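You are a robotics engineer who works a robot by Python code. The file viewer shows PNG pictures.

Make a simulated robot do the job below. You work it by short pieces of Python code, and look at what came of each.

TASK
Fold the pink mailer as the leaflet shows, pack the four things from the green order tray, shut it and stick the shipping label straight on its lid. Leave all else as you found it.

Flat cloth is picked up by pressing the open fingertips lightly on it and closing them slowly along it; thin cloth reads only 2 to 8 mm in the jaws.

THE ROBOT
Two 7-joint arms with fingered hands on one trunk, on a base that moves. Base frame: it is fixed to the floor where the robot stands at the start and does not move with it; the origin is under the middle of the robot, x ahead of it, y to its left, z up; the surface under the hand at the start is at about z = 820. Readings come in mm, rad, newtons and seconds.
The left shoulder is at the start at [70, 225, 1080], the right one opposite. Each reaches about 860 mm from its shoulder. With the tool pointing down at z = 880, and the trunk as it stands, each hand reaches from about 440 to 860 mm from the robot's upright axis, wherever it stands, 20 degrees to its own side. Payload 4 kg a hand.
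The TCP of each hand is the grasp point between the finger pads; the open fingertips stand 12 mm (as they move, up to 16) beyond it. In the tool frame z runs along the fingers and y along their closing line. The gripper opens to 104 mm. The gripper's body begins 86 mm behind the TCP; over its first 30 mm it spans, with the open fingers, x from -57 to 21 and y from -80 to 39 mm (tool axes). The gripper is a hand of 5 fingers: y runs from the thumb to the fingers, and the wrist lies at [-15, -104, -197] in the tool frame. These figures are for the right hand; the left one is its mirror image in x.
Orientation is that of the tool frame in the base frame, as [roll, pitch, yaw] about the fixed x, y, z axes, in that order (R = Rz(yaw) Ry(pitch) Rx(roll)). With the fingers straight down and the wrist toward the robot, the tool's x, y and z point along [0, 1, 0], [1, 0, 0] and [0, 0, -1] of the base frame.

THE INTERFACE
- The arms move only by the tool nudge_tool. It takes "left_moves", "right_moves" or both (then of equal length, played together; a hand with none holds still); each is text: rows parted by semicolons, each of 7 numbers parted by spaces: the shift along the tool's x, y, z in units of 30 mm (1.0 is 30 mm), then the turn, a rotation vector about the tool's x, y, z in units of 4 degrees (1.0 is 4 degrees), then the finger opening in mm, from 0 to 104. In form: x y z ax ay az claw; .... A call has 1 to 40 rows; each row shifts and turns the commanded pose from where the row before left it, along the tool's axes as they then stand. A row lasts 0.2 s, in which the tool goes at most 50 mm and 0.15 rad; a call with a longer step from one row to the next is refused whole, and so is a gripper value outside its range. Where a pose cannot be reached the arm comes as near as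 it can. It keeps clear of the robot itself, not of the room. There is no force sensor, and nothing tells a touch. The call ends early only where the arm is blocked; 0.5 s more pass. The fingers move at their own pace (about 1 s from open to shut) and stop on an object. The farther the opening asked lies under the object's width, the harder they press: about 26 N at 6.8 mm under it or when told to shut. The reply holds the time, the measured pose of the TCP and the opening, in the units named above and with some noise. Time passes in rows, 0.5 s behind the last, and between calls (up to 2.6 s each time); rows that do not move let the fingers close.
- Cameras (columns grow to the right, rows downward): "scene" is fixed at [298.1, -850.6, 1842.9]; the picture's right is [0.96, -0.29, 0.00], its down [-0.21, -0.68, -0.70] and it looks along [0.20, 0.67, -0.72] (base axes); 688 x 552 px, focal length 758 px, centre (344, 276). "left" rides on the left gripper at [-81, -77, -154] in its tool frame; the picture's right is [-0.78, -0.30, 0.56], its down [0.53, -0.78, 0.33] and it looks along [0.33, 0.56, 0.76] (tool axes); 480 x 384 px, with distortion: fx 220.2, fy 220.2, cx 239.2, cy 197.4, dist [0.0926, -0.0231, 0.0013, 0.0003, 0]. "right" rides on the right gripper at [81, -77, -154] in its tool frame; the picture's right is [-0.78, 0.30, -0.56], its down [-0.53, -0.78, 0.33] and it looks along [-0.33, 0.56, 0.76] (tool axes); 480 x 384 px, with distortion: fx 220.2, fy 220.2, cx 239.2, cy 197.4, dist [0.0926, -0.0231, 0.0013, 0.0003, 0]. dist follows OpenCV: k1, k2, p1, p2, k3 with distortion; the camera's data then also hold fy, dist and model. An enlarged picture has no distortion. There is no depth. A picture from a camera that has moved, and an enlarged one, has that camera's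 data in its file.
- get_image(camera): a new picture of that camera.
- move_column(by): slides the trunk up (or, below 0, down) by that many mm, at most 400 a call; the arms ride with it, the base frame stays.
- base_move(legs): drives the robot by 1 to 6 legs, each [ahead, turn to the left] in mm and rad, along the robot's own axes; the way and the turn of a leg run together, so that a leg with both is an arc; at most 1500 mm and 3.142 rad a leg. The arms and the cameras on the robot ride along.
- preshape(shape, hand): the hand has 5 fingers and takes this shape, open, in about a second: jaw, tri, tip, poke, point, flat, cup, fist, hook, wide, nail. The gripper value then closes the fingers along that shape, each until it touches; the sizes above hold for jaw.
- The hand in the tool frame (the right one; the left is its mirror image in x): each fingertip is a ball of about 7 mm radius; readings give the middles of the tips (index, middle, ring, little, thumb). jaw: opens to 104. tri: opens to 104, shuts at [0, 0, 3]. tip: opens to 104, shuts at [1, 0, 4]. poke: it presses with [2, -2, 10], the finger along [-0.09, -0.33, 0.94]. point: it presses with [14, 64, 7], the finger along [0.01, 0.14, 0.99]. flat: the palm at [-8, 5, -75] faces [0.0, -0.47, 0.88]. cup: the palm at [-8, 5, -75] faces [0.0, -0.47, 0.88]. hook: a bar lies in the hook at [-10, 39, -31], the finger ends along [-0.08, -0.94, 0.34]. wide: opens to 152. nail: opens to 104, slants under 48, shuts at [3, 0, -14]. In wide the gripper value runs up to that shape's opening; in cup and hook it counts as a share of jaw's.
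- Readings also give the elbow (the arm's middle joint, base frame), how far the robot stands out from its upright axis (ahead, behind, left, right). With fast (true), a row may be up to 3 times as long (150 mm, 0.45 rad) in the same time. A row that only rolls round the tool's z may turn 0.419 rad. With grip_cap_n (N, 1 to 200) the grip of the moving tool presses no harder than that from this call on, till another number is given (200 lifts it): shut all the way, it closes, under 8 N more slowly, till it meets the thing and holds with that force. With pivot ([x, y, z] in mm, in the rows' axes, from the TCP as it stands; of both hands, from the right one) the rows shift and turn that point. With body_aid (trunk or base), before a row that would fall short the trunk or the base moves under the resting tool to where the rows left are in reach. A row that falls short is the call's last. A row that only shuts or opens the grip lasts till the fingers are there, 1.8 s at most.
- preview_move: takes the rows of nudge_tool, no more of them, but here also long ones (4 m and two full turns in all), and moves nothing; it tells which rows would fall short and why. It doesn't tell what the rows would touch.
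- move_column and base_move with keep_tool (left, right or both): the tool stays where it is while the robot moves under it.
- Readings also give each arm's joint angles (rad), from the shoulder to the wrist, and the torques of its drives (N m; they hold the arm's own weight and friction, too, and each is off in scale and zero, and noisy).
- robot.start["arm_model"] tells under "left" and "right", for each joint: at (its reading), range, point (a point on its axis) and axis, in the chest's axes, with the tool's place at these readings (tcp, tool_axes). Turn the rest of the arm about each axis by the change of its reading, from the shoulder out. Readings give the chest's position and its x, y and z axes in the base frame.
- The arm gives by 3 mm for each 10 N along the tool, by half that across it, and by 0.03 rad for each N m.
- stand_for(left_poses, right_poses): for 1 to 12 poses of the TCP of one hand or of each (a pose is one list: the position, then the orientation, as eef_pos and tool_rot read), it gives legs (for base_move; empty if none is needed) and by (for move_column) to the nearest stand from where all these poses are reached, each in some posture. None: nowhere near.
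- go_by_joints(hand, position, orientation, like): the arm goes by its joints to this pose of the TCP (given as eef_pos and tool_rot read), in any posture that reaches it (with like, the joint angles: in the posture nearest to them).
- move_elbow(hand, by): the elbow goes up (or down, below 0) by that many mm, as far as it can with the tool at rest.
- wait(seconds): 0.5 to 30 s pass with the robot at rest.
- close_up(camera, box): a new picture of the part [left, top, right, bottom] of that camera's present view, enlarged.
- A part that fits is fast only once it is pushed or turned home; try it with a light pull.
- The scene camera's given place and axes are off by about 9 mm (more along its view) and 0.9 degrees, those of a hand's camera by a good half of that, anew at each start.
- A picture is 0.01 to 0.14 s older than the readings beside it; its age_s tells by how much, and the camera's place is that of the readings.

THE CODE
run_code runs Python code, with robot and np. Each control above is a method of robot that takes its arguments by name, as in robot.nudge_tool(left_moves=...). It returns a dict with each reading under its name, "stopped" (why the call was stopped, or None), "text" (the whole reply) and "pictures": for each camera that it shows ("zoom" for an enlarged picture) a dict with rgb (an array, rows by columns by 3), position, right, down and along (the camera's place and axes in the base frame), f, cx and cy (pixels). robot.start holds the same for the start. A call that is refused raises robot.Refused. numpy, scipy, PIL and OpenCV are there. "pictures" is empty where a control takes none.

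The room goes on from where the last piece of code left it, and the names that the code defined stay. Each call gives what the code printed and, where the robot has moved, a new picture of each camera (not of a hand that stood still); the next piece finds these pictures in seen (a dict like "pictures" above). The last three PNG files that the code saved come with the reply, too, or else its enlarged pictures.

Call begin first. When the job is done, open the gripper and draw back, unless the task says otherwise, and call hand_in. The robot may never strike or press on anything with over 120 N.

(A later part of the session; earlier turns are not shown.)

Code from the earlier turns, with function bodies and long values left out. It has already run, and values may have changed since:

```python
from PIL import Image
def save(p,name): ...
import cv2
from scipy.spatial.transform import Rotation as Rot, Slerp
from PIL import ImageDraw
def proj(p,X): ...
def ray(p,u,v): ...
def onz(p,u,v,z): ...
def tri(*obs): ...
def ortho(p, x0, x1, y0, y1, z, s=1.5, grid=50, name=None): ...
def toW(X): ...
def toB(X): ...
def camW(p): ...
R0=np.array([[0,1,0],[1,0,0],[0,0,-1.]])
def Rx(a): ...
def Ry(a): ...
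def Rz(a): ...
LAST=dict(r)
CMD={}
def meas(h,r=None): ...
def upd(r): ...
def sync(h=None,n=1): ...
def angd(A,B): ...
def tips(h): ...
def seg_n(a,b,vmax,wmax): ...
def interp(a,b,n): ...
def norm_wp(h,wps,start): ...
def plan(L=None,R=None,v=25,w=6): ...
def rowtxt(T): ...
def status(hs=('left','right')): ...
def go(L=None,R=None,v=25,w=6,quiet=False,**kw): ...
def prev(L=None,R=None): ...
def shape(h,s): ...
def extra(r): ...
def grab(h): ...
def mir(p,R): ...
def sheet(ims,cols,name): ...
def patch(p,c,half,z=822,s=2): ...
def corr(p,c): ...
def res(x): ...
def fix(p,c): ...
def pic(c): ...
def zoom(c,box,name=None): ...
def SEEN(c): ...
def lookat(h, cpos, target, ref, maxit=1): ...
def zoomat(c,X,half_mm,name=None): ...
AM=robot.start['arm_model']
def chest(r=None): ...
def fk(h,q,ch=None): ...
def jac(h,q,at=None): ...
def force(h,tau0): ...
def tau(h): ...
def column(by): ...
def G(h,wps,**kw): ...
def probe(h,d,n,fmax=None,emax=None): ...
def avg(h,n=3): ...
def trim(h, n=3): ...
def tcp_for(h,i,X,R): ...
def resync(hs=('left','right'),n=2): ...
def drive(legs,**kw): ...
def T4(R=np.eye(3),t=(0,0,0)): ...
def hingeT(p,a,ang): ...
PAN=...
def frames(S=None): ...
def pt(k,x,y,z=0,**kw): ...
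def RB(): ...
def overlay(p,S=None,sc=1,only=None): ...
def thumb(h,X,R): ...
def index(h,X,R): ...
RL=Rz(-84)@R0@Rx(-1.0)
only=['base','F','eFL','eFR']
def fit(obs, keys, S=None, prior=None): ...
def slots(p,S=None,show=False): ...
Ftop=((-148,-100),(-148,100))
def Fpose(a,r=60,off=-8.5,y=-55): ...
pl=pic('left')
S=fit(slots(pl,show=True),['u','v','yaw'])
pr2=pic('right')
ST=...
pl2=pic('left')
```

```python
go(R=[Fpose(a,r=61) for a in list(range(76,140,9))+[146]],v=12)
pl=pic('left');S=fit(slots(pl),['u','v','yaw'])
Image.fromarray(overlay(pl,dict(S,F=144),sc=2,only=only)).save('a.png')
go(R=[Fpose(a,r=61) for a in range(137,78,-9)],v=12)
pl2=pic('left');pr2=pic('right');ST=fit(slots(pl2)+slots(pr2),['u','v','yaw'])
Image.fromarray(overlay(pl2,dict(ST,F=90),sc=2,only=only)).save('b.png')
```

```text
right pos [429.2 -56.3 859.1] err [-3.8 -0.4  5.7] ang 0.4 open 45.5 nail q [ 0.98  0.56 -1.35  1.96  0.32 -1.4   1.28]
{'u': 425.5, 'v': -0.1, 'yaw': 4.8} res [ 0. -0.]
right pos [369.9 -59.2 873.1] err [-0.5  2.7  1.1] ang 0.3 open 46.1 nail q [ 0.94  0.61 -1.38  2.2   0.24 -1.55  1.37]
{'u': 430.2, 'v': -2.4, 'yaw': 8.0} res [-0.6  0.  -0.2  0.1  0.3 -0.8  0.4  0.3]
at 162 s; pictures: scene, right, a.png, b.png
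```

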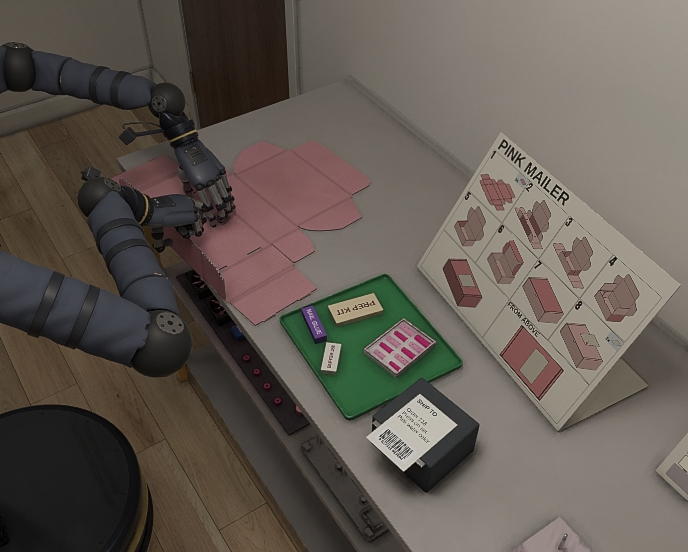

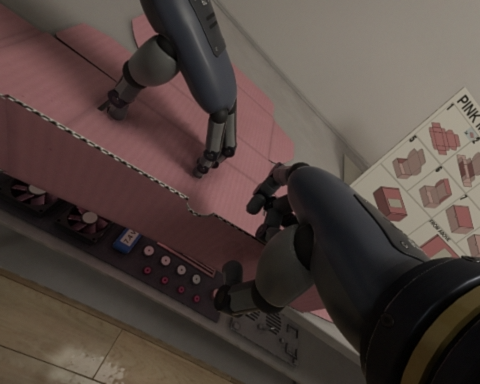

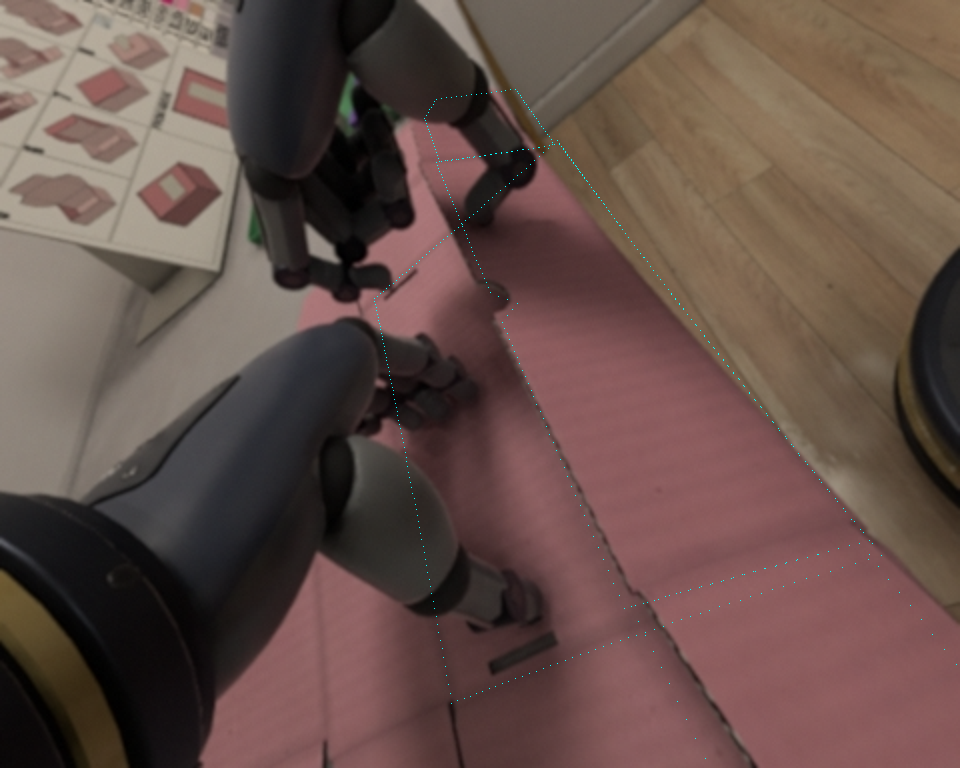

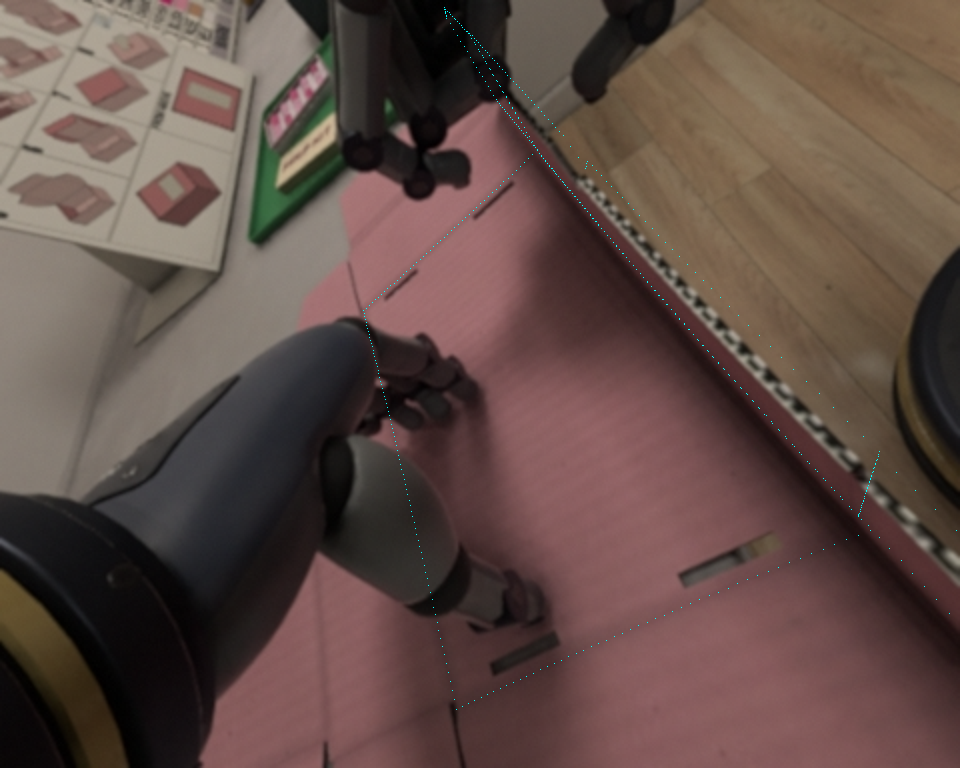

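```python
ST=fit([(pl2,'F',Ftop,(305,102)),(pl2,'F',Ftop,(425,231)),(pr2,'F',Ftop,(20,102)),(pr2,'F',Ftop,(180,194))],['F'],dict(ST,F=92))
go(R=[(CMD['right'][0]+[8,0,6],),(CMD['right'][0]+[8,0,70],),([430,-170,990],Rz(30)@R0)],L=[None,(CMD['left'][0]+[0,0,110],),([430,170,990],Rz(-30)@R0)])
pl=pic('left');pr=pic('right');ps=pic('scene')
ST=fit(slots(pl)+slots(pr),['u','v','yaw'])
sheet([overlay(pl,sc=1.6),overlay(pr,sc=1.6)],2,'a.png')
z=zoomat('scene',[480,0,840],300);Image.fromarray(overlay(z,sc=1.3)).save('b.png')
```

```text
{'F': 93.0} res [-1.2  0.8  0.5  0.3]
left pos [427.8 169.4 989.5] err [-2.2 -0.6 -0.5] ang 0.5 open 82.9 jaw q [ 1.41  0.96 -1.35  2.    1.2  -1.12  0.55]
right pos [ 429.2 -168.6  990.1] err [-0.8  1.4  0.1] ang 0.3 open 46.1 nail q [ 1.19  0.93 -1.07  2.    1.15 -1.26  0.5 ]
{'u': 429.8, 'v': -2.7, 'yaw': 7.7} res [ 0.1 -0.1 -0.5 -0.3  1.4 -0.5  0.1 -0.3  1.5 -1.5 -1.1  0.3 -0.9 -0.3]
at 167 s; pictures: scene, right, left, a.png, b.png
```

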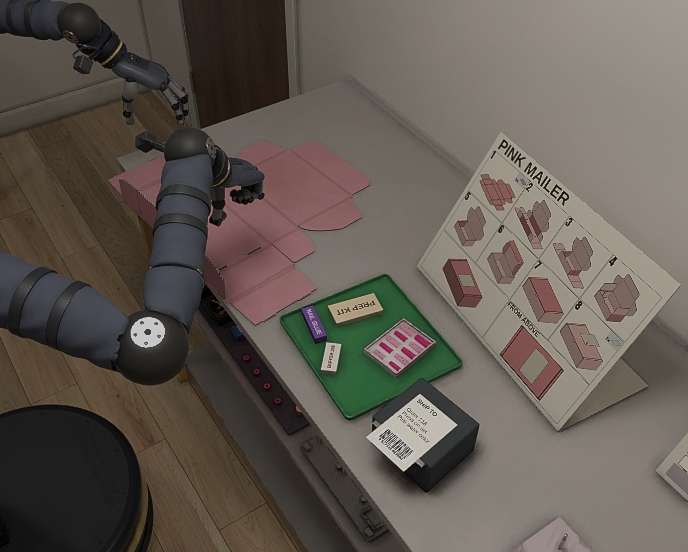

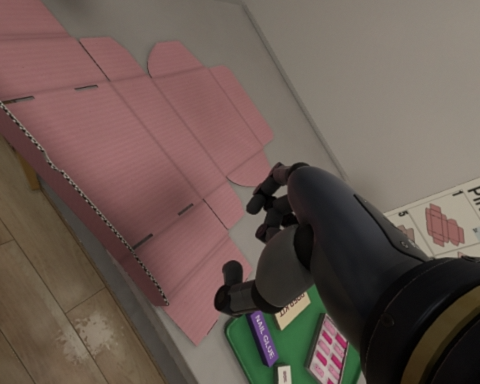

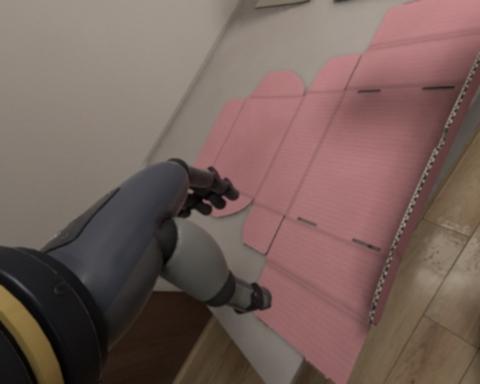

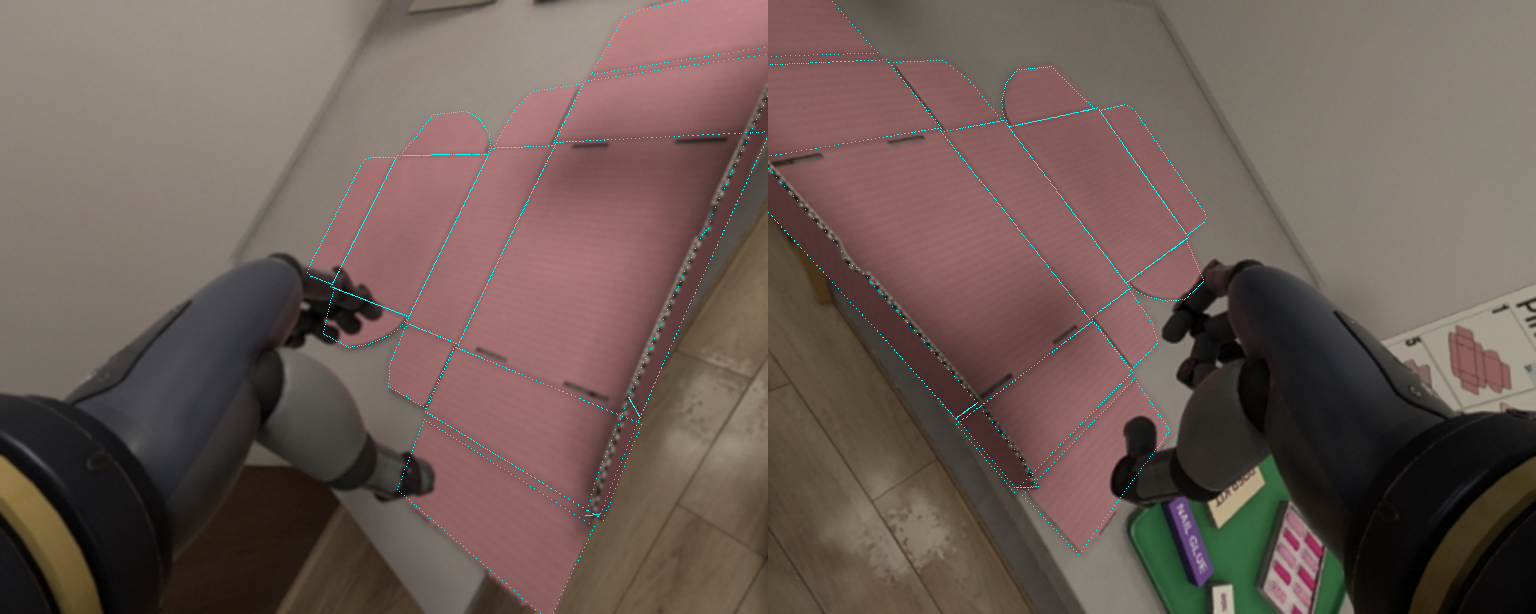

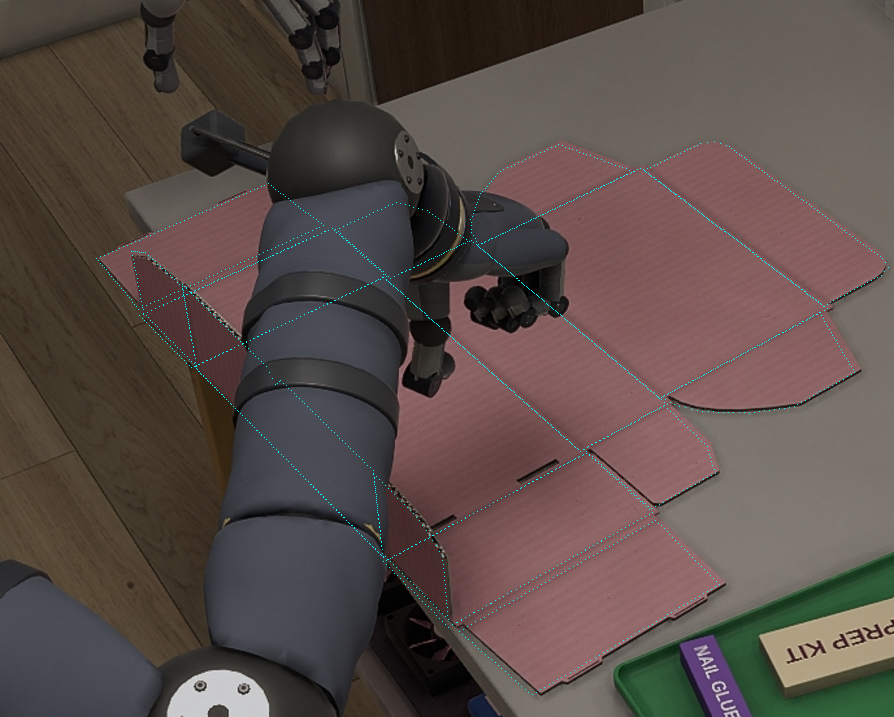

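```python
def toolview(p,h,axes=(1,2),off=0,r1=(-160,140),r2=(-240,40),s=1.6):
    tp,tR=meas(h);a,b=axes
    A,B=np.meshgrid(np.arange(r1[0],r1[1],1/s),np.arange(r2[0],r2[1],1/s))
    X=np.full(A.shape+(3,),float(off));X[...,a]=A;X[...,b]=B
    uv=proj(p,X@tR.T+tp).astype(np.float32)
    I=Image.fromarray((255*(cv2.remap(p['rgb'],uv[...,0],uv[...,1],cv2.INTER_CUBIC)/255.)**0.7).astype(np.uint8));D=ImageDraw.Draw(I)
    for x in range(-200,200,20):
        for y in range(-240,60,20):
            u=(x-r1[0])*s;v=(y-r2[0])*s;D.point((u,v),fill=(0,255,255))
            if x%100==0 and y%100==0: D.ellipse([u-2,v-2,u+2,v+2],outline=(0,255,255))
        if x%40==0: D.text(((x-r1[0])*s-8,0),str(x),fill=(255,255,0))
    for y in range(-240,60,40): D.text((0,(y-r2[0])*s-5),str(y),fill=(255,255,0))
    for t in LAST[h+'_fingertips']:
        u=(t[a]-r1[0])*s;v=(t[b]-r2[0])*s;D.ellipse([u-2,v-2,u+2,v+2],fill=(255,0,0))
    return np.array(I)
cs=pic('scene');X=np.array([470,150,1000.])
xa=X+[-50,0,60]-cs['position'];xa/=np.linalg.norm(xa)
ya=np.array([1,0,0.2]);ya-=xa*(xa@ya);ya/=np.linalg.norm(ya)
Rv=np.stack([xa,ya,np.cross(xa,ya)],1);print(Rv)
t=prev(L=[(X,Rv)],R=[([330,-380,900],Ry(-20)@R0)]);print(t)
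if t.startswith('every'):
    go(R=[([330,-380,990],),([300,-400,900],Ry(-20)@R0)]);go(L=[(X,Rv,104)])
    ims=[];HS={}
    for sh,op in(('jaw',104),('jaw',0),('point',104),('poke',104),('flat',104),('nail',44)):
        shape('left',sh);go(L=[(None,None,op)],quiet=True);upd(robot.wait(seconds=1))
        HS[sh,op]=LAST['left_fingertips']
        ims.append(toolview(zoomat('scene',X+Rv@[0,-10,-100],210),'left'))
    sheet(ims,3,'a.png');print(HS)
```

```text
[[ 0.241  0.957  0.163]
 [ 0.825 -0.113 -0.553]
 [-0.511  0.268 -0.817]]
every row is in reach
left fingertips at the last pose, as now bent (base frame): [[402.0, 469.0, 1012.0], [402.0, 484.0, 1003.0], [402.0, 500.0, 998.0], [397.0, 520.0, 1003.0], [308.0, 460.0, 982.0]]
right fingertips at the last pose, as now bent (base frame): [[388.0, -70.0, 924.0], [349.0, -91.0, 943.0], [348.0, -108.0, 951.0], [348.0, -120.0, 956.0], [333.0, -85.0, 904.0]]
right pos [ 302.  -399.4  900.8] err [2.  0.6 0.8] ang 0.4 open 46.2 nail q [ 1.35  1.89 -1.92  2.36  0.06 -0.49  1.42]
left pos [469.6 148.6 999.3] err [-0.4 -1.4 -0.7] ang 0.3 open 103.6 jaw q [ 1.18  1.07 -1.26  1.98  1.01 -0.59  1.07]
left jaw 103.6 [[-6.5, 58.2, 3.6], [10.6, 59.3, 4.2], [27.9, 59.7, 0.1], [42.3, 54.0, -18.2], [0.1, -58.9, 2.3]] []
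left jaw 103.6 [[-6.5, 58.2, 3.6], [10.6, 59.3, 4.2], [27.9, 59.7, 0.1], [42.3, 54.0, -18.2], [0.1, -58.9, 2.3]] []
left point 0.0 [[-14.5, 65.2, -1.1], [9.7, -7.1, -56.7], [25.5, -11.3, -56.4], [37.7, -9.8, -63.0], [-18.4, 32.2, -28.0]] []
left poke 0.0 [[-1.8, 7.1, 4.9], [9.1, -2.8, -44.2], [25.1, -8.0, -49.6], [38.2, -8.5, -56.3], [-9.5, 1.2, -38.7]] []
left flat 0.0 [[-10.1, 92.1, -19.4], [11.3, 103.7, -16.6], [32.2, 94.4, -19.1], [55.5, 67.2, -29.5], [-43.2, 53.9, -46.0]] []
left nail 92.4 [[0.0, 59.4, 1.3], [8.8, -4.9, -42.2], [24.6, -7.1, -52.8], [37.9, -8.1, -56.4], [-9.8, -52.7, 3.5]] []
{('jaw', 104): [[-6.5, 58.2, 3.6], [10.6, 59.3, 4.2], [27.9, 59.7, 0.1], [42.3, 54.0, -18.2], [0.1, -58.9, 2.3]], ('jaw', 0): [[-6.9, 3.6, 4.4], [11.6, 1.8, 3.3], [28.4, 5.2, 0.7], [43.0, 4.7, -12.4], [-0.5, 0.3, 1.1]], ('point', 104): [[-14.2, 62.1, 0.3], [10.1, -6.6, -58.4], [24.2, -10.3, -62.6], [37.3, -10.3, -66.7], [-18.1, 30.0, -26.6]], ('poke', 104): [[-2.0, -1.0, 2.1], [8.1, -4.6, -47.0], [25.2, -8.1, -55.1], [37.1, -8.6, -62.2], [-6.8, -2.3, -41.0]], ('flat', 104): [[-10.6, 92.8, -21.6], [9.7, 106.6, -19.3], [32.7, 97.8, -23.6], [54.9, 74.7, -35.9], [-41.0, 56.2, -47.2]], ('nail', 44): [[-1.3, 29.3, -13.8], [8.1, -4.2, -46.9], [24.9, -6.8, -55.3], [35.9, -8.6, -62.4], [-0.3, -29.6, -15.2]]}
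at 193 s; pictures: scene, right, left, a.png
```

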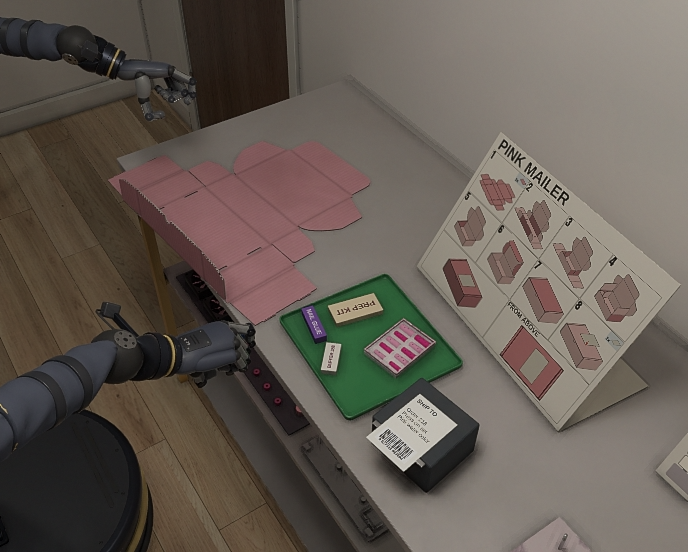

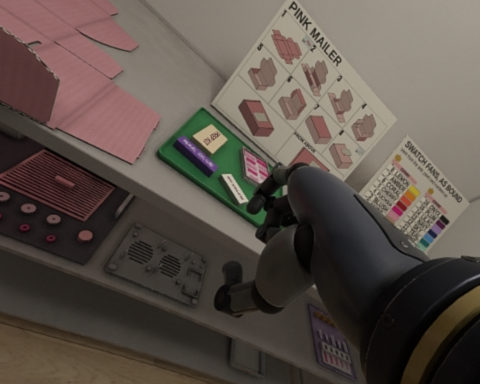

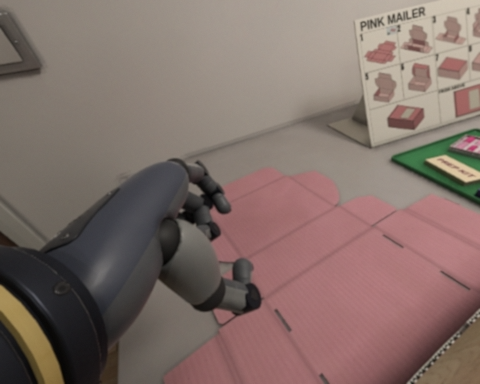

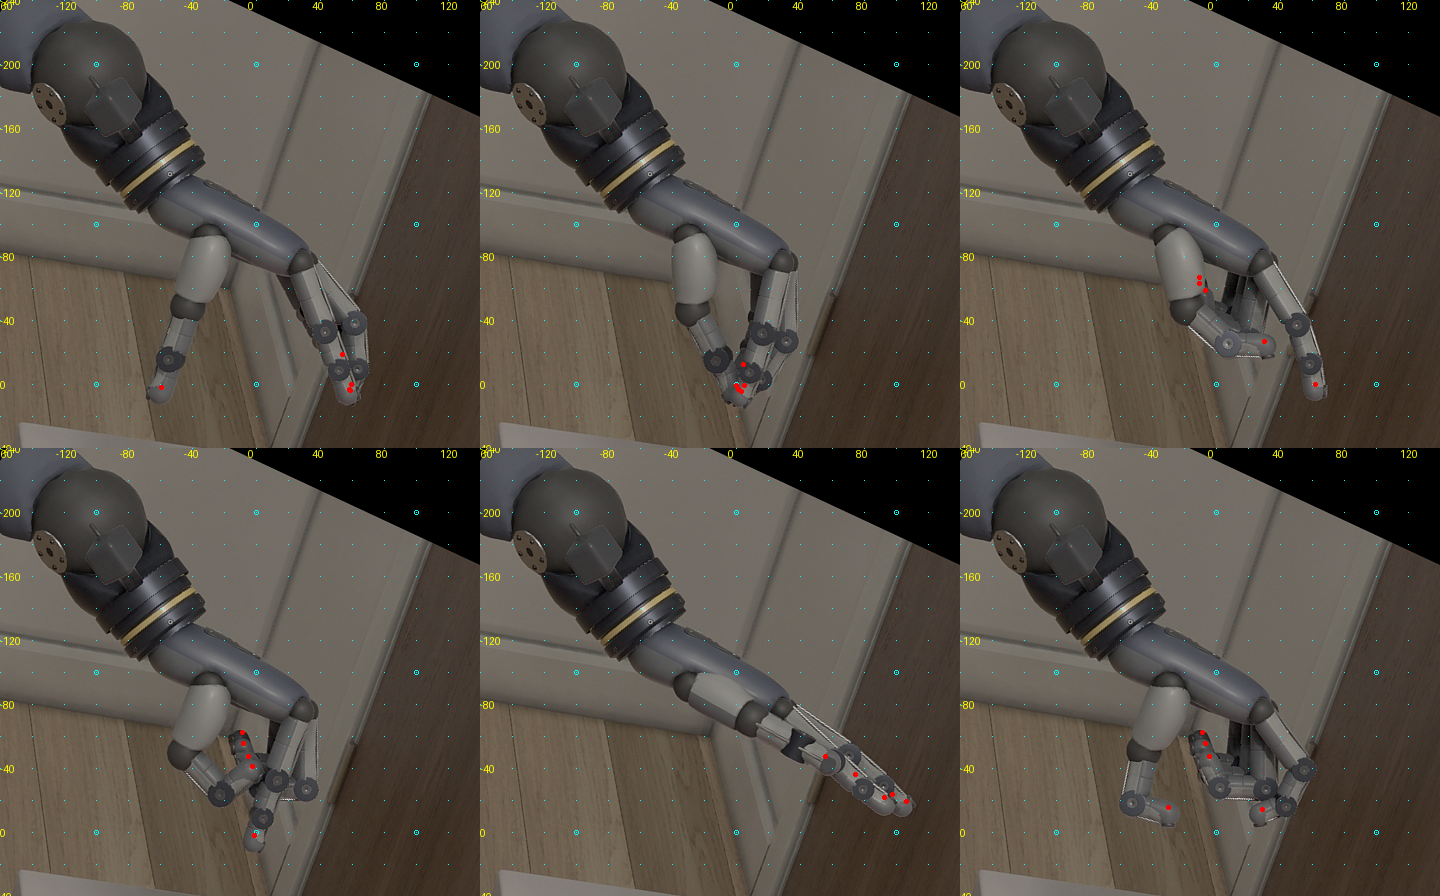

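```python
def chain(pts,rs,step=9):
    out=[]
    for (a,ra),(b,rb) in zip(zip(pts[:-1],rs[:-1]),zip(pts[1:],rs[1:])):
        a=np.array(a,float);b=np.array(b,float);n=max(1,int(np.linalg.norm(b-a)/step))
        out+=[list(a+(b-a)*i/n)+[ra+(rb-ra)*i/n] for i in range(n)]
    return out
MCP=[(10,29,-77),(-9,33,-75),(-27,29,-77),(-43,22,-83)]
def handmodel(h,sh,op=104):
    s=op/104.;lp=lambda a,b:np.array(a)+(np.array(b)-np.array(a))*s
    curl=[None,[(-9,31,-27),(-9,2,-28),(-8.5,-4,-47)],[(-26,26,-32),(-25,-1,-35),(-25,-7,-55)],[(-41,20,-47),(-38,-1,-48),(-37,-8.5,-62)]]
    t=7+op/2
    J=[[lp((8,16,-32),(8,43,-33)),lp((7,10,-8),(7,52,-9)),(6,t,4)],[lp((-10,31,-27),(-10,62,-38)),lp((-11,17,-4),(-11,63,-9)),(-11,t,4)],
       [lp((-27,26,-32),(-27,57,-41)),lp((-27,15,-8),(-28,61,-13)),(-28,t+1,0)],[lp((-43,19,-47),(-43,44,-54)),lp((-43,14,-26),(-43,53,-33)),(-43,t,-12-7*s)]]
    th=[lp((10,-29,-46),(10,-43,-48)),lp((3,-14,-15),(3,-55,-16)),(0,-t-0.5,2.5)]
    if sh=='tri': J[2:]=curl[2:]
    if sh=='tip': J[1:]=curl[1:];J[0][2]=(1,t,4)
    if sh=='poke': J=[[(7,13,-32),(4,4,-9),(2.3,0,2.7)]]+curl[1:];th=[(12,-47,-48),(9,-23,-24),(6.5,-2.3,-41)]
    if sh=='point': J=[[(12,51,-38),(13,58,-13),(14,62,0)]]+[[np.array(c)+[0,-10,-5] for c in cc[:2]]+[np.array(cc[2])+[0,-3,-8]] for cc in curl[1:]];th=[(22,-21,-47),(22,7,-26),(18,30,-27)]
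    if sh=='nail':
        d=(op-44)/2;J=[[(5,55+d*.5,-39),(2,44+d,-16),(1,29+d,-14)]]+curl[1:];th=[(8,-45-d*.4,-49),(3,-53-d,-18),(0.5,-29.5-d,-15)]
    if sh=='flat':
        T=[(10.5,93,-21.5),(-10,106,-19),(-32.5,97,-23),(-55,74,-35)]
        J=[[np.array(m)+(np.array(t)-m)*f for f in(.5,.83,1)] for m,t in zip(MCP,T)];th=[(28,8,-71),(36,37,-56),(41,56,-47)]
    body=[(-15,-104,-197,38),(-15,-85,-172,35),(-15,-68,-150,35),(-15,-56,-134,35),(86,-80,-172,25),(50,-92,-185,10)]
    for (y,z),r in zip([(-45,-115),(-25,-104),(-5,-94),(14,-84)],[20,19,17,14]): body+=[(x,y,z,r) for x in(21-r,-17,-56+r)]
    for m,j in zip(MCP,J): body+=chain([m]+list(j[:2])+[(np.array(j[1])+j[2])/2],[10,8.5,8,7])
    body+=chain([(12,-28,-92),(np.array((12,-28,-92))+th[0])/2,th[0],th[1],(np.array(th[1])+th[2])/2],[12,17,11,9,7])
    S=np.array([list(j[2])+[7] for j in J]+[list(th[2])+[7]]+[list(b) for b in body],float)   # first five: the tips
    if h=='left': S[:,0]*=-1
    return S
def place(S,p,R): return np.c_[S[:,:3]@R.T+p,S[:,3]]
def polydist(Q,poly):
    P=np.array(poly,float);A=P;B=np.roll(P,-1,0);E=B-A
    t=np.clip(((Q[:,None,:2]-A)*E).sum(-1)/(E*E).sum(-1),0,1);d=np.linalg.norm(Q[:,None,:2]-(A+t[...,None]*E),axis=-1).min(1)
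    y=Q[:,1:2];c=((A[:,1]>y)!=(B[:,1]>y))&(Q[:,0:1]<A[:,0]+(y-A[:,1])*E[:,0]/np.where(E[:,1]==0,1e-9,E[:,1]))
    return np.hypot(np.where(c.sum(1)%2==1,0,d),Q[:,2])
def tabledist(Q):
    q=Q[:,:3]@Rz(1.1);d=np.stack([375-q[:,0],q[:,1]-312,np.maximum(q[:,2]-820.3,770-q[:,2])],1)
    return np.linalg.norm(np.maximum(d,0),axis=1)+np.minimum(d.max(1),0)
def clear(Sp,T,skip=()):
    out={'table':tabledist(Sp)-Sp[:,3]}
    for k in PAN:
        if k in skip: continue
        out[k]=polydist((Sp[:,:3]-T[k][:3,3])@T[k][:3,:3],PAN[k][3])-Sp[:,3]-1.3
    return out
def worst(Sp,T,n=3,ex=(),skip=()):
    keep=np.array([i not in ex for i in range(len(Sp))]);c=clear(Sp,T,skip)
    return sorted([(round(float(v[keep].min()),1),k,int(np.where(keep)[0][v[keep].argmin()])) for k,v in c.items()])[:n]
def ik(h,p,R,q0=None,ch=None,it=60):
    q=np.array(LAST[h+'_joint angles'] if q0 is None else q0,float);rg=np.array(AM[h]['range']);ch=ch or chest()
    mid=np.array([1.2,0.75,-1.2,1.6,0.5,-0.8,0.5])
    for i in range(it):
        a,B,P,A=fk(h,q,ch);J=np.vstack([np.cross(A,a-P).T/300,A.T])
        e=np.r_[(p-a)/300,Rot.from_matrix(R@B.T).as_rotvec()]
        Ji=J.T@np.linalg.inv(J@J.T+1e-3*np.eye(6))
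        g=0.05*(mid-q)*[1,2,1,0,0,0,0]+0.5*(np.clip(q,rg[:,0]+.35,rg[:,1]-.35)-q)
        dq=Ji@e+(np.eye(7)-Ji@J)@g*(i<it-6);q=np.clip(q+dq*min(1,0.4/(abs(dq).max()+1e-9)),rg[:,0],rg[:,1])
    a,B,P,A=fk(h,q,ch)
    return q,np.linalg.norm(a-p)+3*angd(B,R),np.minimum(q-rg[:,0],rg[:,1]-q).min(),P
def armspheres(P): return np.array(chain([P[1],P[3],P[5]],[55,50,42],30))
def flatR(h,d,n):
    # tool orientation with the flat hand's fingers along d and its pads facing n
    d=np.array(d,float);d/=np.linalg.norm(d);n=np.array(n,float);n-=d*(d@n);n/=np.linalg.norm(n)
    dt=np.array([0,.79,.613]);nt=np.array([0,-.613,.79])
    return np.stack([np.cross(d,n),d,n],1)@np.stack([np.cross(dt,nt),dt,nt],1).T
SH=dict(ST,u=470,v=268,yaw=1.1)
CH=(np.array([-20,270,1130.]),np.eye(3))
Sflat=handmodel('left','flat')
def Bpose(th,S,r=56,yp=88,al=22,be=0,roll=0):
    T=frames(dict(S,B=th))['B'];A=T[:3,:3]
    d=A@(Rz(be)@np.array([0,-np.cos(np.radians(al)),np.sin(np.radians(al))]))
    R=flatR('left',d,Rot.from_rotvec(d*np.radians(roll)).apply(A[:,2]))
    X=(T@[76+r,yp,-8.5,1])[:3]
    return X-R@Sflat[1,:3],R
q=None
for th in(-10,0,20,45,70,90,110,130,146):
    yp=np.interp(th,[30,80],[88,35]);be=np.interp(th,[0,70],[0,-18]);
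    p,R=Bpose(th,SH,yp=yp,be=be)
    q,e,m,P=ik('left',p,R,q,CH);T=frames(dict(SH,B=max(th,0)))
    print(th,q.round(2),round(e,1),round(m,2),P[5].round(0),worst(place(Sflat,p,R),T,ex=(1,)),worst(armspheres(P),T,1))
```

```text
-10 [ 0.67  0.25 -0.34  0.43  2.64 -1.8   1.38] 56.6 0.2 [529. 606. 730.] [(7.3, 'B', 2), (8.6, 'eBL', 3), (9.7, 'SL', 3)] [(6.2, 'IL', 16)]
0 [ 0.7   0.25 -0.36  0.43  2.63 -1.84  1.26] 67.3 0.17 [540. 606. 744.] [(-0.9, 'lid', 0), (0.3, 'B', 0), (1.7, 'dL', 0)] [(5.6, 'IL', 16)]
20 [ 0.81  0.29 -0.49  0.43  2.61 -1.86  1.04] 100.7 0.15 [573. 609. 791.] [(-0.9, 'lid', 0), (0.9, 'B', 0), (3.1, 'dL', 0)] [(17.4, 'IL', 17)]
45 [ 0.98  0.32 -0.79  0.43  2.56 -1.87  0.63] 114.8 0.14 [615. 598. 863.] [(-0.9, 'lid', 0), (1.6, 'B', 2), (6.9, 'eBL', 3)] [(41.6, 'IL', 19)]
70 [ 1.17  0.3  -1.16  0.43  2.53 -1.89  0.17] 75.7 0.12 [648. 564. 933.] [(-0.9, 'lid', 0), (1.6, 'B', 2), (15.3, 'dL', 61)] [(79.0, 'dL', 19)]
90 [ 1.28  0.16 -1.43  0.16  2.53 -2.01 -0.29] 34.7 0.0 [663. 548. 951.] [(-0.9, 'lid', 0), (1.6, 'B', 2), (16.7, 'dL', 60)] [(51.8, 'dL', 17)]
110 [ 1.19  0.55 -1.28  0.99  2.36 -1.65 -0.27] 0.0 0.36 [612. 546. 985.] [(-0.9, 'lid', 0), (1.6, 'B', 2), (16.7, 'dL', 60)] [(98.1, 'dL', 18)]
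130 [ 1.12  0.73 -1.25  1.37  2.2  -1.35 -0.38] 0.0 0.66 [552. 545. 999.] [(-0.9, 'lid', 0), (1.6, 'B', 2), (16.7, 'dL', 60)] [(114.3, 'dL', 20)]
146 [ 1.07  0.85 -1.26  1.6   2.06 -1.11 -0.49] 0.0 0.8 [503. 544. 995.] [(-0.9, 'lid', 0), (1.6, 'B', 2), (16.7, 'dL', 60)] [(121.4, 'dL', 20)]
at 193 s; pictures: none, as the robot has not moved
```

```python
SH=dict(ST,u=475,v=245,yaw=25.)
CH=(np.array([-20,200,1130.]),np.eye(3));q=None
for th in(-10,0,20,45,70,90,110,130,146):
    yp=np.interp(th,[30,80],[88,35]);be=np.interp(th,[0,70],[-6,-18]);
    p,R=Bpose(th,SH,yp=yp,be=be,al=25)
    q,e,m,P=ik('left',p,R,q,CH);T=frames(dict(SH,B=max(th,0)))
    print(th,q.round(2),round(e,1),round(m,2),P[5].round(0),worst(place(Sflat,p,R),T,ex=(1,)),worst(armspheres(P),T,1))
def pinchF(S,y=34,hgt=34): 
    return (frames(S)['F']@[-76-hgt,y,0,1])[:3],Rz(S['yaw'])@R0
shape('right','jaw');shape('left','flat')
go(L=[([400,330,1100],Rz(20)@R0)],R=[([330,-330,1000],R0,44)])
p,R=pinchF(ST)
print(prev(R=[(p+[0,0,110],R),(p,R),pinchF(SH)]))
go(R=[(p+[0,0,110],R),(p+[0,0,62],R)])
pr=pic('right');Image.fromarray(overlay(pr,sc=2)).save('a.png')
```

```text
-10 [ 0.48  0.31 -0.11  0.48  2.67 -1.8   1.23] 0.0 0.19 [451. 600. 675.] [(8.0, 'B', 2), (11.0, 'eBL', 3), (13.1, 'lid', 0)] [(38.3, 'IL', 14)]
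0 [ 0.66  0.32 -0.22  0.2   2.64 -1.99  1.03] 0.0 0.01 [473. 610. 686.] [(-0.2, 'lid', 0), (1.6, 'B', 0), (3.8, 'dL', 0)] [(22.6, 'IL', 15)]
20 [ 0.66  0.41 -0.37  0.43  2.65 -1.94  0.86] 27.4 0.07 [507. 629. 742.] [(-0.2, 'lid', 0), (2.0, 'B', 0), (4.8, 'dL', 0)] [(36.7, 'IL', 16)]
45 [ 0.85  0.48 -0.73  0.44  2.63 -2.01  0.48] 18.1 0.0 [557. 633. 813.] [(-0.2, 'lid', 0), (2.1, 'B', 2), (8.7, 'eBL', 3)] [(51.9, 'IL', 16)]
70 [ 0.94  0.62 -0.99  0.78  2.6  -1.82  0.22] 0.0 0.19 [580. 603. 894.] [(-0.2, 'lid', 0), (2.1, 'B', 2), (17.7, 'eBL', 53)] [(93.0, 'IL', 17)]
90 [ 0.98  0.8  -1.12  1.17  2.54 -1.53  0.06] 0.0 0.32 [553. 578. 948.] [(-0.2, 'lid', 0), (2.1, 'B', 2), (21.1, 'base', 3)] [(116.4, 'dL', 19)]
110 [ 1.03  0.97 -1.22  1.5   2.41 -1.24 -0.06] 0.0 0.45 [506. 557. 987.] [(-0.2, 'lid', 0), (2.1, 'B', 2), (21.1, 'base', 3)] [(125.1, 'dL', 20)]
130 [ 1.03  1.09 -1.26  1.79  2.16 -0.97 -0.09] 0.0 0.7 [ 450.  531. 1006.] [(-0.2, 'lid', 0), (2.1, 'B', 2), (21.0, 'base', 3)] [(133.0, 'dL', 20)]
146 [ 1.    1.15 -1.29  1.98  1.85 -0.76 -0.04] 0.0 0.53 [ 404.  509. 1005.] [(-0.2, 'lid', 0), (2.1, 'B', 2), (19.2, 'base', 3)] [(139.1, 'dL', 20)]
right jaw 93.6 [[5.8, 57.3, 2.9], [-11.3, 52.0, 3.5], [-27.4, 52.2, 2.1], [-43.3, 49.0, -15.1], [0.4, -58.9, 2.1]] []
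left flat 95.9 [[-10.1, 93.2, -20.9], [11.2, 104.3, -17.9], [34.0, 93.1, -19.3], [57.2, 69.1, -30.4], [-47.3, 52.3, -45.7]] []
left pos [ 398.9  327.6 1099.9] err [-1.1 -2.4 -0.1] ang 0.3 open 0.1 flat q [ 1.6   1.18 -1.2   2.07  1.17 -1.67  1.13]
right pos [ 334.1 -330.7  998.8] err [ 4.1 -0.7 -1.2] ang 0.4 open 43.8 jaw q [ 1.37  1.55 -1.29  2.34  1.14 -1.19  0.88]
every row is in reach
right fingertips at the last pose, as now bent (base frame): [[275.0, 565.0, 853.0], [286.0, 552.0, 853.0], [297.0, 540.0, 857.0], [309.0, 529.0, 869.0], [234.0, 522.0, 854.0]]
right pos [353.3  22.6 919. ] err [1.6 1.5 1.4] ang 0.4 open 43.8 jaw q [ 1.35  0.35 -1.55  2.06  0.72 -1.62  1.56]
at 201 s; pictures: scene, right, left, a.png
```

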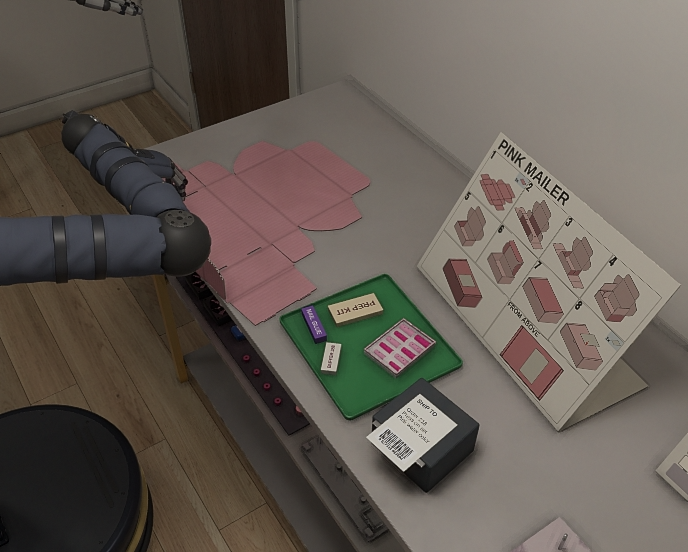

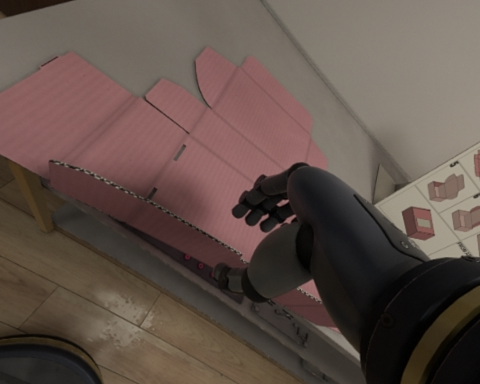

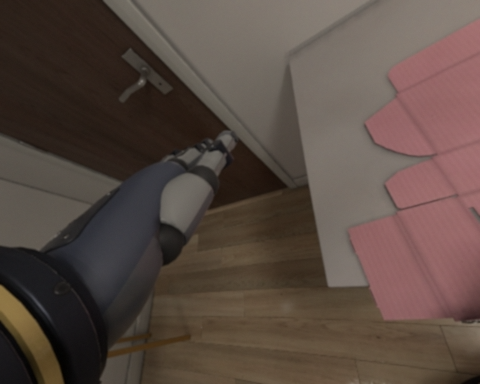

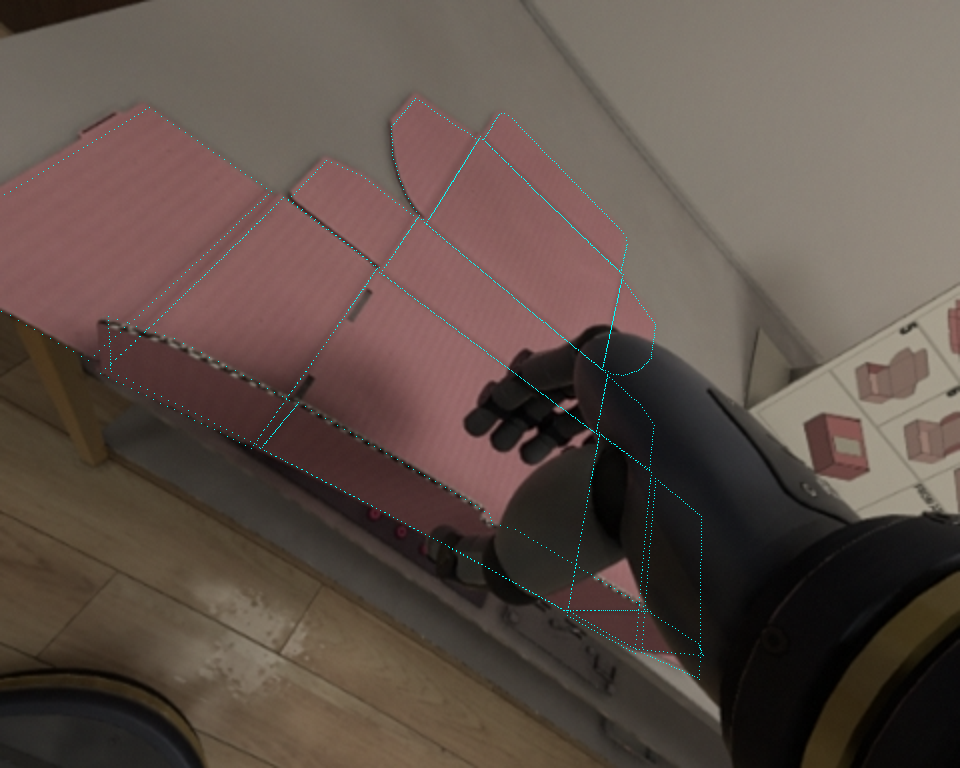

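```python
pl=SEEN('left')
for uv in((290,187),(212,212),(190,338),(150,342),(152,290),(135,380),(305,181)): print(uv,onz(pl,*uv,0).round(0))
print(onz(pl,328,287,820),onz(pl,291,62,820))
go(L=[([330,450,1080],Rz(25)@R0)])
p,R=pinchF(ST)
go(R=[(p,R)],v=12)
go(R=[(None,None,0)],grip_cap_n=15);print(LAST['right_fingertips'])
mid=dict(ST,u=455,v=100,yaw=14)
go(R=[pinchF(mid)],v=10,w=2)
pr=pic('right');S=fit(slots(pr,mid),['u','v','yaw'],mid);Image.fromarray(overlay(pr,S,sc=2)).save('a.png')
```

```text
(290, 187) [995. 648.   0.]
(212, 212) [ 957. 1301.    0.]
(190, 338) [ 123. 1431.    0.]
(150, 342) [  80. 1816.    0.]
(152, 290) [ 416. 1887.    0.]
(135, 380) [-137. 1911.    0.]
(305, 181) [1009.  548.    0.]
[367.327 325.158 820.   ] [956.092 331.741 820.   ]
left pos [ 329.4  449.4 1077.5] err [-0.6 -0.6 -2.5] ang 0.3 open 0.1 flat q [ 1.52  1.61 -1.17  2.14  1.24 -1.48  0.93]
right pos [352.3  21.8 857. ] err [0.5 0.7 1.4] ang 0.4 open 43.8 jaw q [ 1.25  0.35 -1.65  2.01  0.57 -1.53  1.59]
right pos [352.8  21.9 857. ] err [1.1 0.8 1.4] ang 0.4 open 0.0 jaw q [ 1.25  0.35 -1.65  2.01  0.57 -1.53  1.59]
[[5.9, 1.3, 3.5], [-10.9, 5.1, 3.3], [-27.7, 2.3, 1.4], [-42.6, 2.2, -12.0], [-0.1, -12.3, 2.5]]
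right pos [376.7 116.5 856.9] err [1.9 1.5 1.3] ang 0.4 open 0.0 jaw q [ 1.26  0.1  -1.62  1.72  0.61 -1.44  1.46]
{'u': 455.7, 'v': 90.4, 'yaw': 9.0} res [-0. -0.]
at 209 s; pictures: scene, right, left, a.png
```

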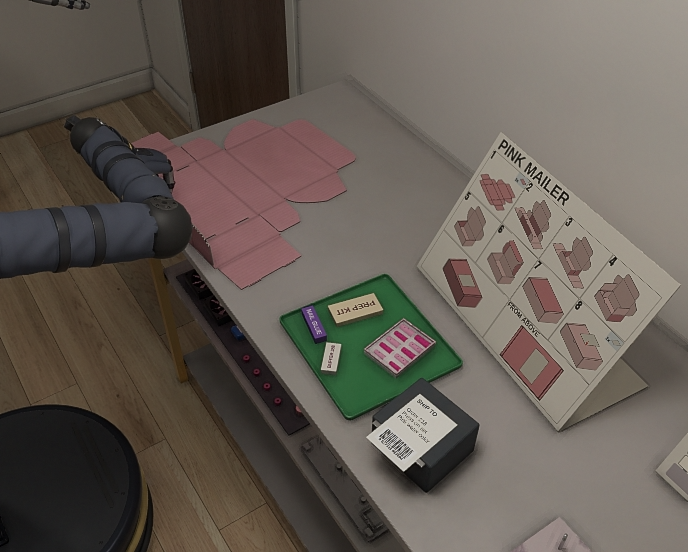

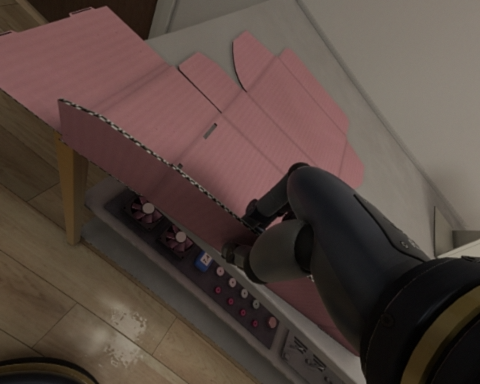

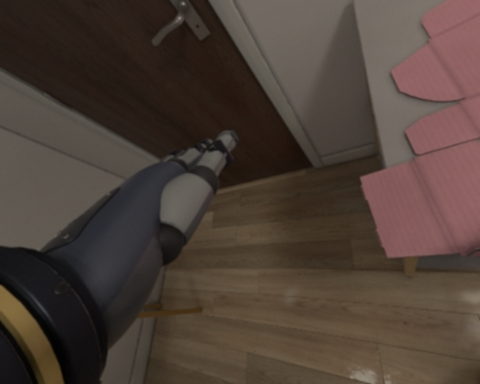

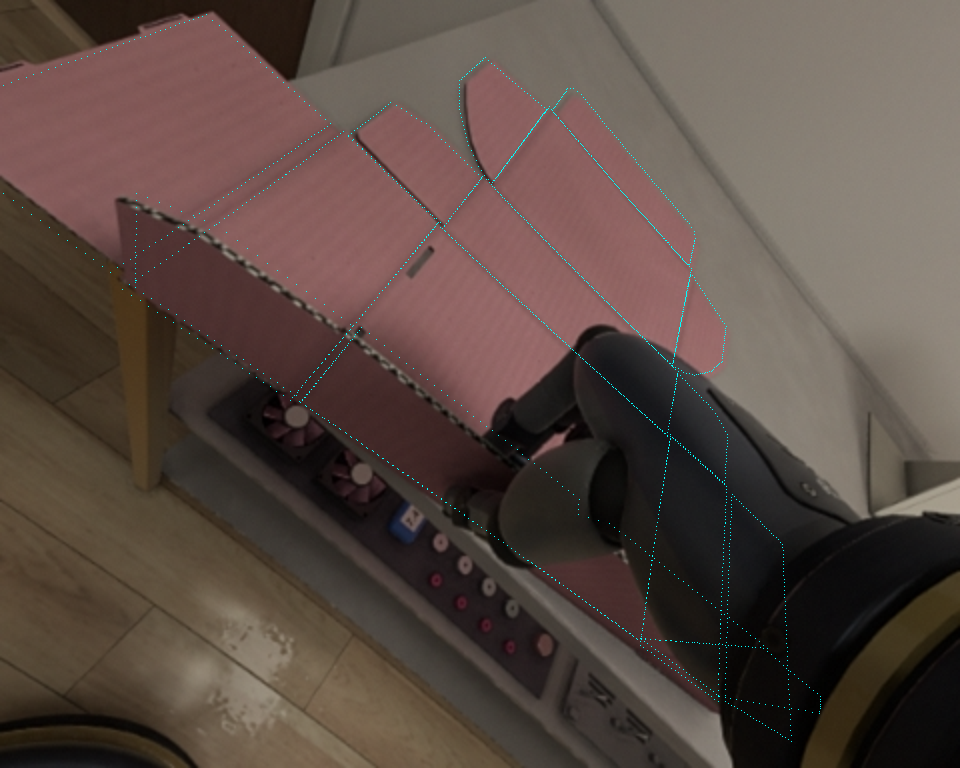

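```python
def pinchF(S,y=34,hgt=34,dyaw=0): 
    return (frames(S)['F']@[-76-hgt,y,0,1])[:3],Rz(S['yaw']+dyaw)@R0
go(R=[pinchF(dict(ST,u=472,v=236,yaw=22),y=40,dyaw=5)],v=10,w=2)
pr=pic('right');S=dict(ST,u=472,v=236,yaw=22,F=90)
ps=zoomat('scene',[520,240,840],330)
Image.fromarray(overlay(pr,S,sc=2)).save('a.png');Image.fromarray(overlay(ps,S,sc=1.3)).save('b.png')
```

```text
right pos [391.2 246.4 857.3] err [3.  1.2 1.7] ang 0.3 open 0.0 jaw q [ 1.27 -0.25 -1.62  1.24  0.7  -1.21  1.18]
at 212 s; pictures: scene, right, a.png, b.png
```

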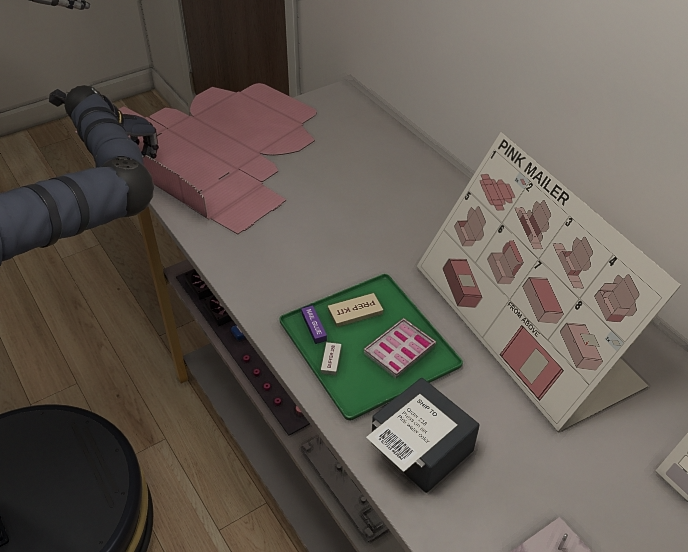

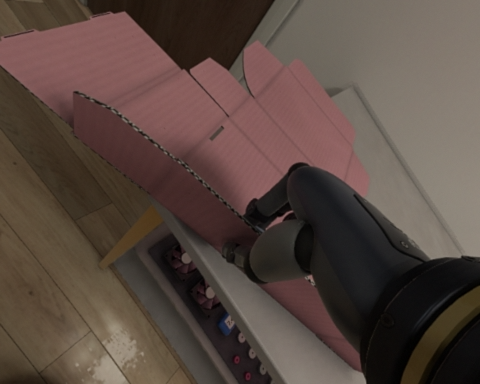

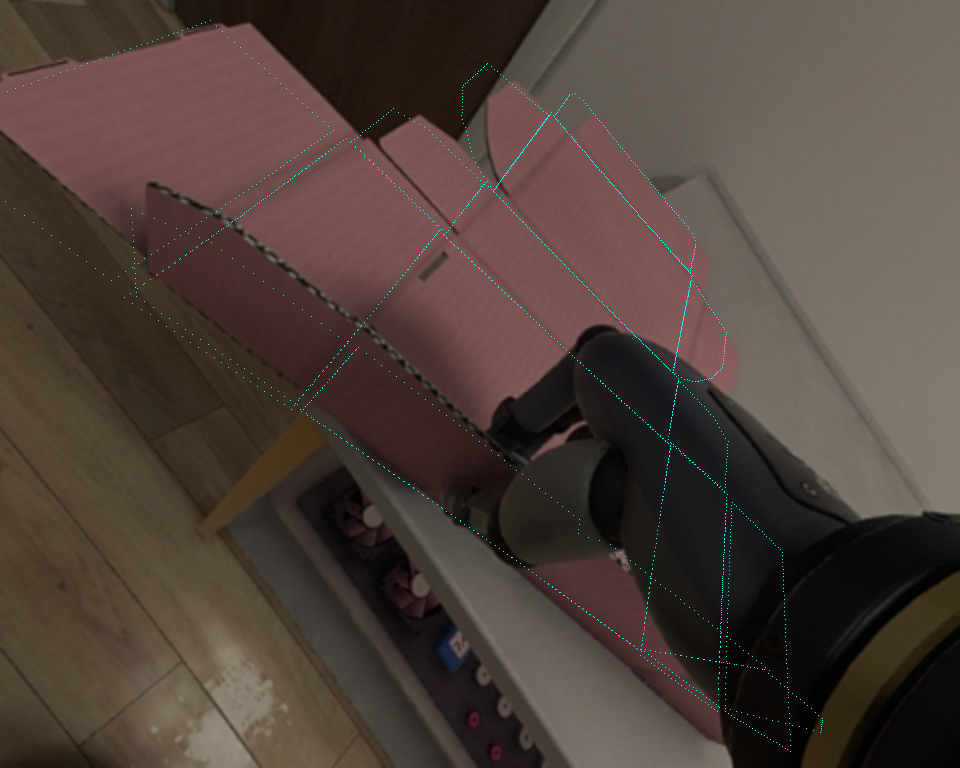

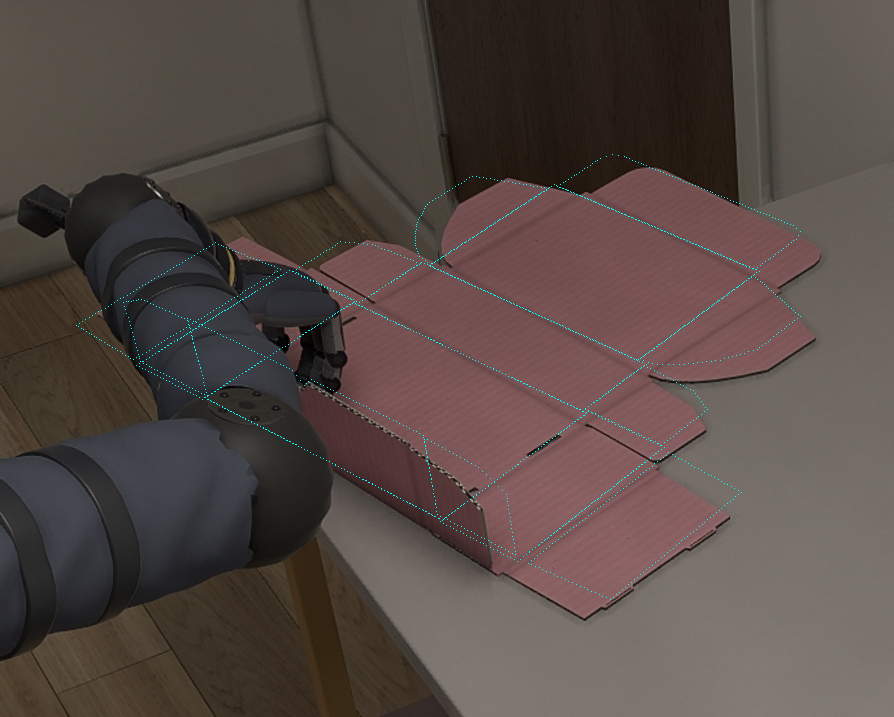

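```python
def ob(p,sc,items,off=(0,0)): return [(p,k,xy,((np.array(uv,float)-off)/sc-0.5*(1-1/sc))) for k,xy,uv in items]
S=fit(ob(ps,1.3,[('IR',(-70.5,-269),(585,618)),('IR',(70.5,-269),(730,518)),('base',(78,-119),(587,424)),('dR',(266,-172),(815,339))])+ob(pr,2,[('base',(40,113.7),(433,267)),('F',Ftop,(300,280))]),['u','v','yaw','F'],S)
ST=S
p,R=CMD['right']
go(R=[(p+[0,4,0],Rz(8)@R)],v=10,w=2)
ps=zoomat('scene',[520,240,840],330);pr=pic('right')
S=dict(ST,yaw=ST['yaw']+7,v=ST['v']+12,u=ST['u']+3)
Image.fromarray(overlay(ps,S,sc=1.3)).save('b.png')
```

```text
{'u': 472.3, 'v': 231.0, 'yaw': 17.1, 'F': 86.6} res [-1.3 -0.3 -0.3 -2.1  0.4  0.1 -0.8 -0.4  2.6  2.2 -0. ]
right pos [390.9 249.1 857.6] err [ 2.7 -0.2  2. ] ang 0.4 open 0.0 jaw q [ 1.27 -0.22 -1.61  1.24  0.74 -1.12  1.03]
at 213 s; pictures: scene, right, b.png
```

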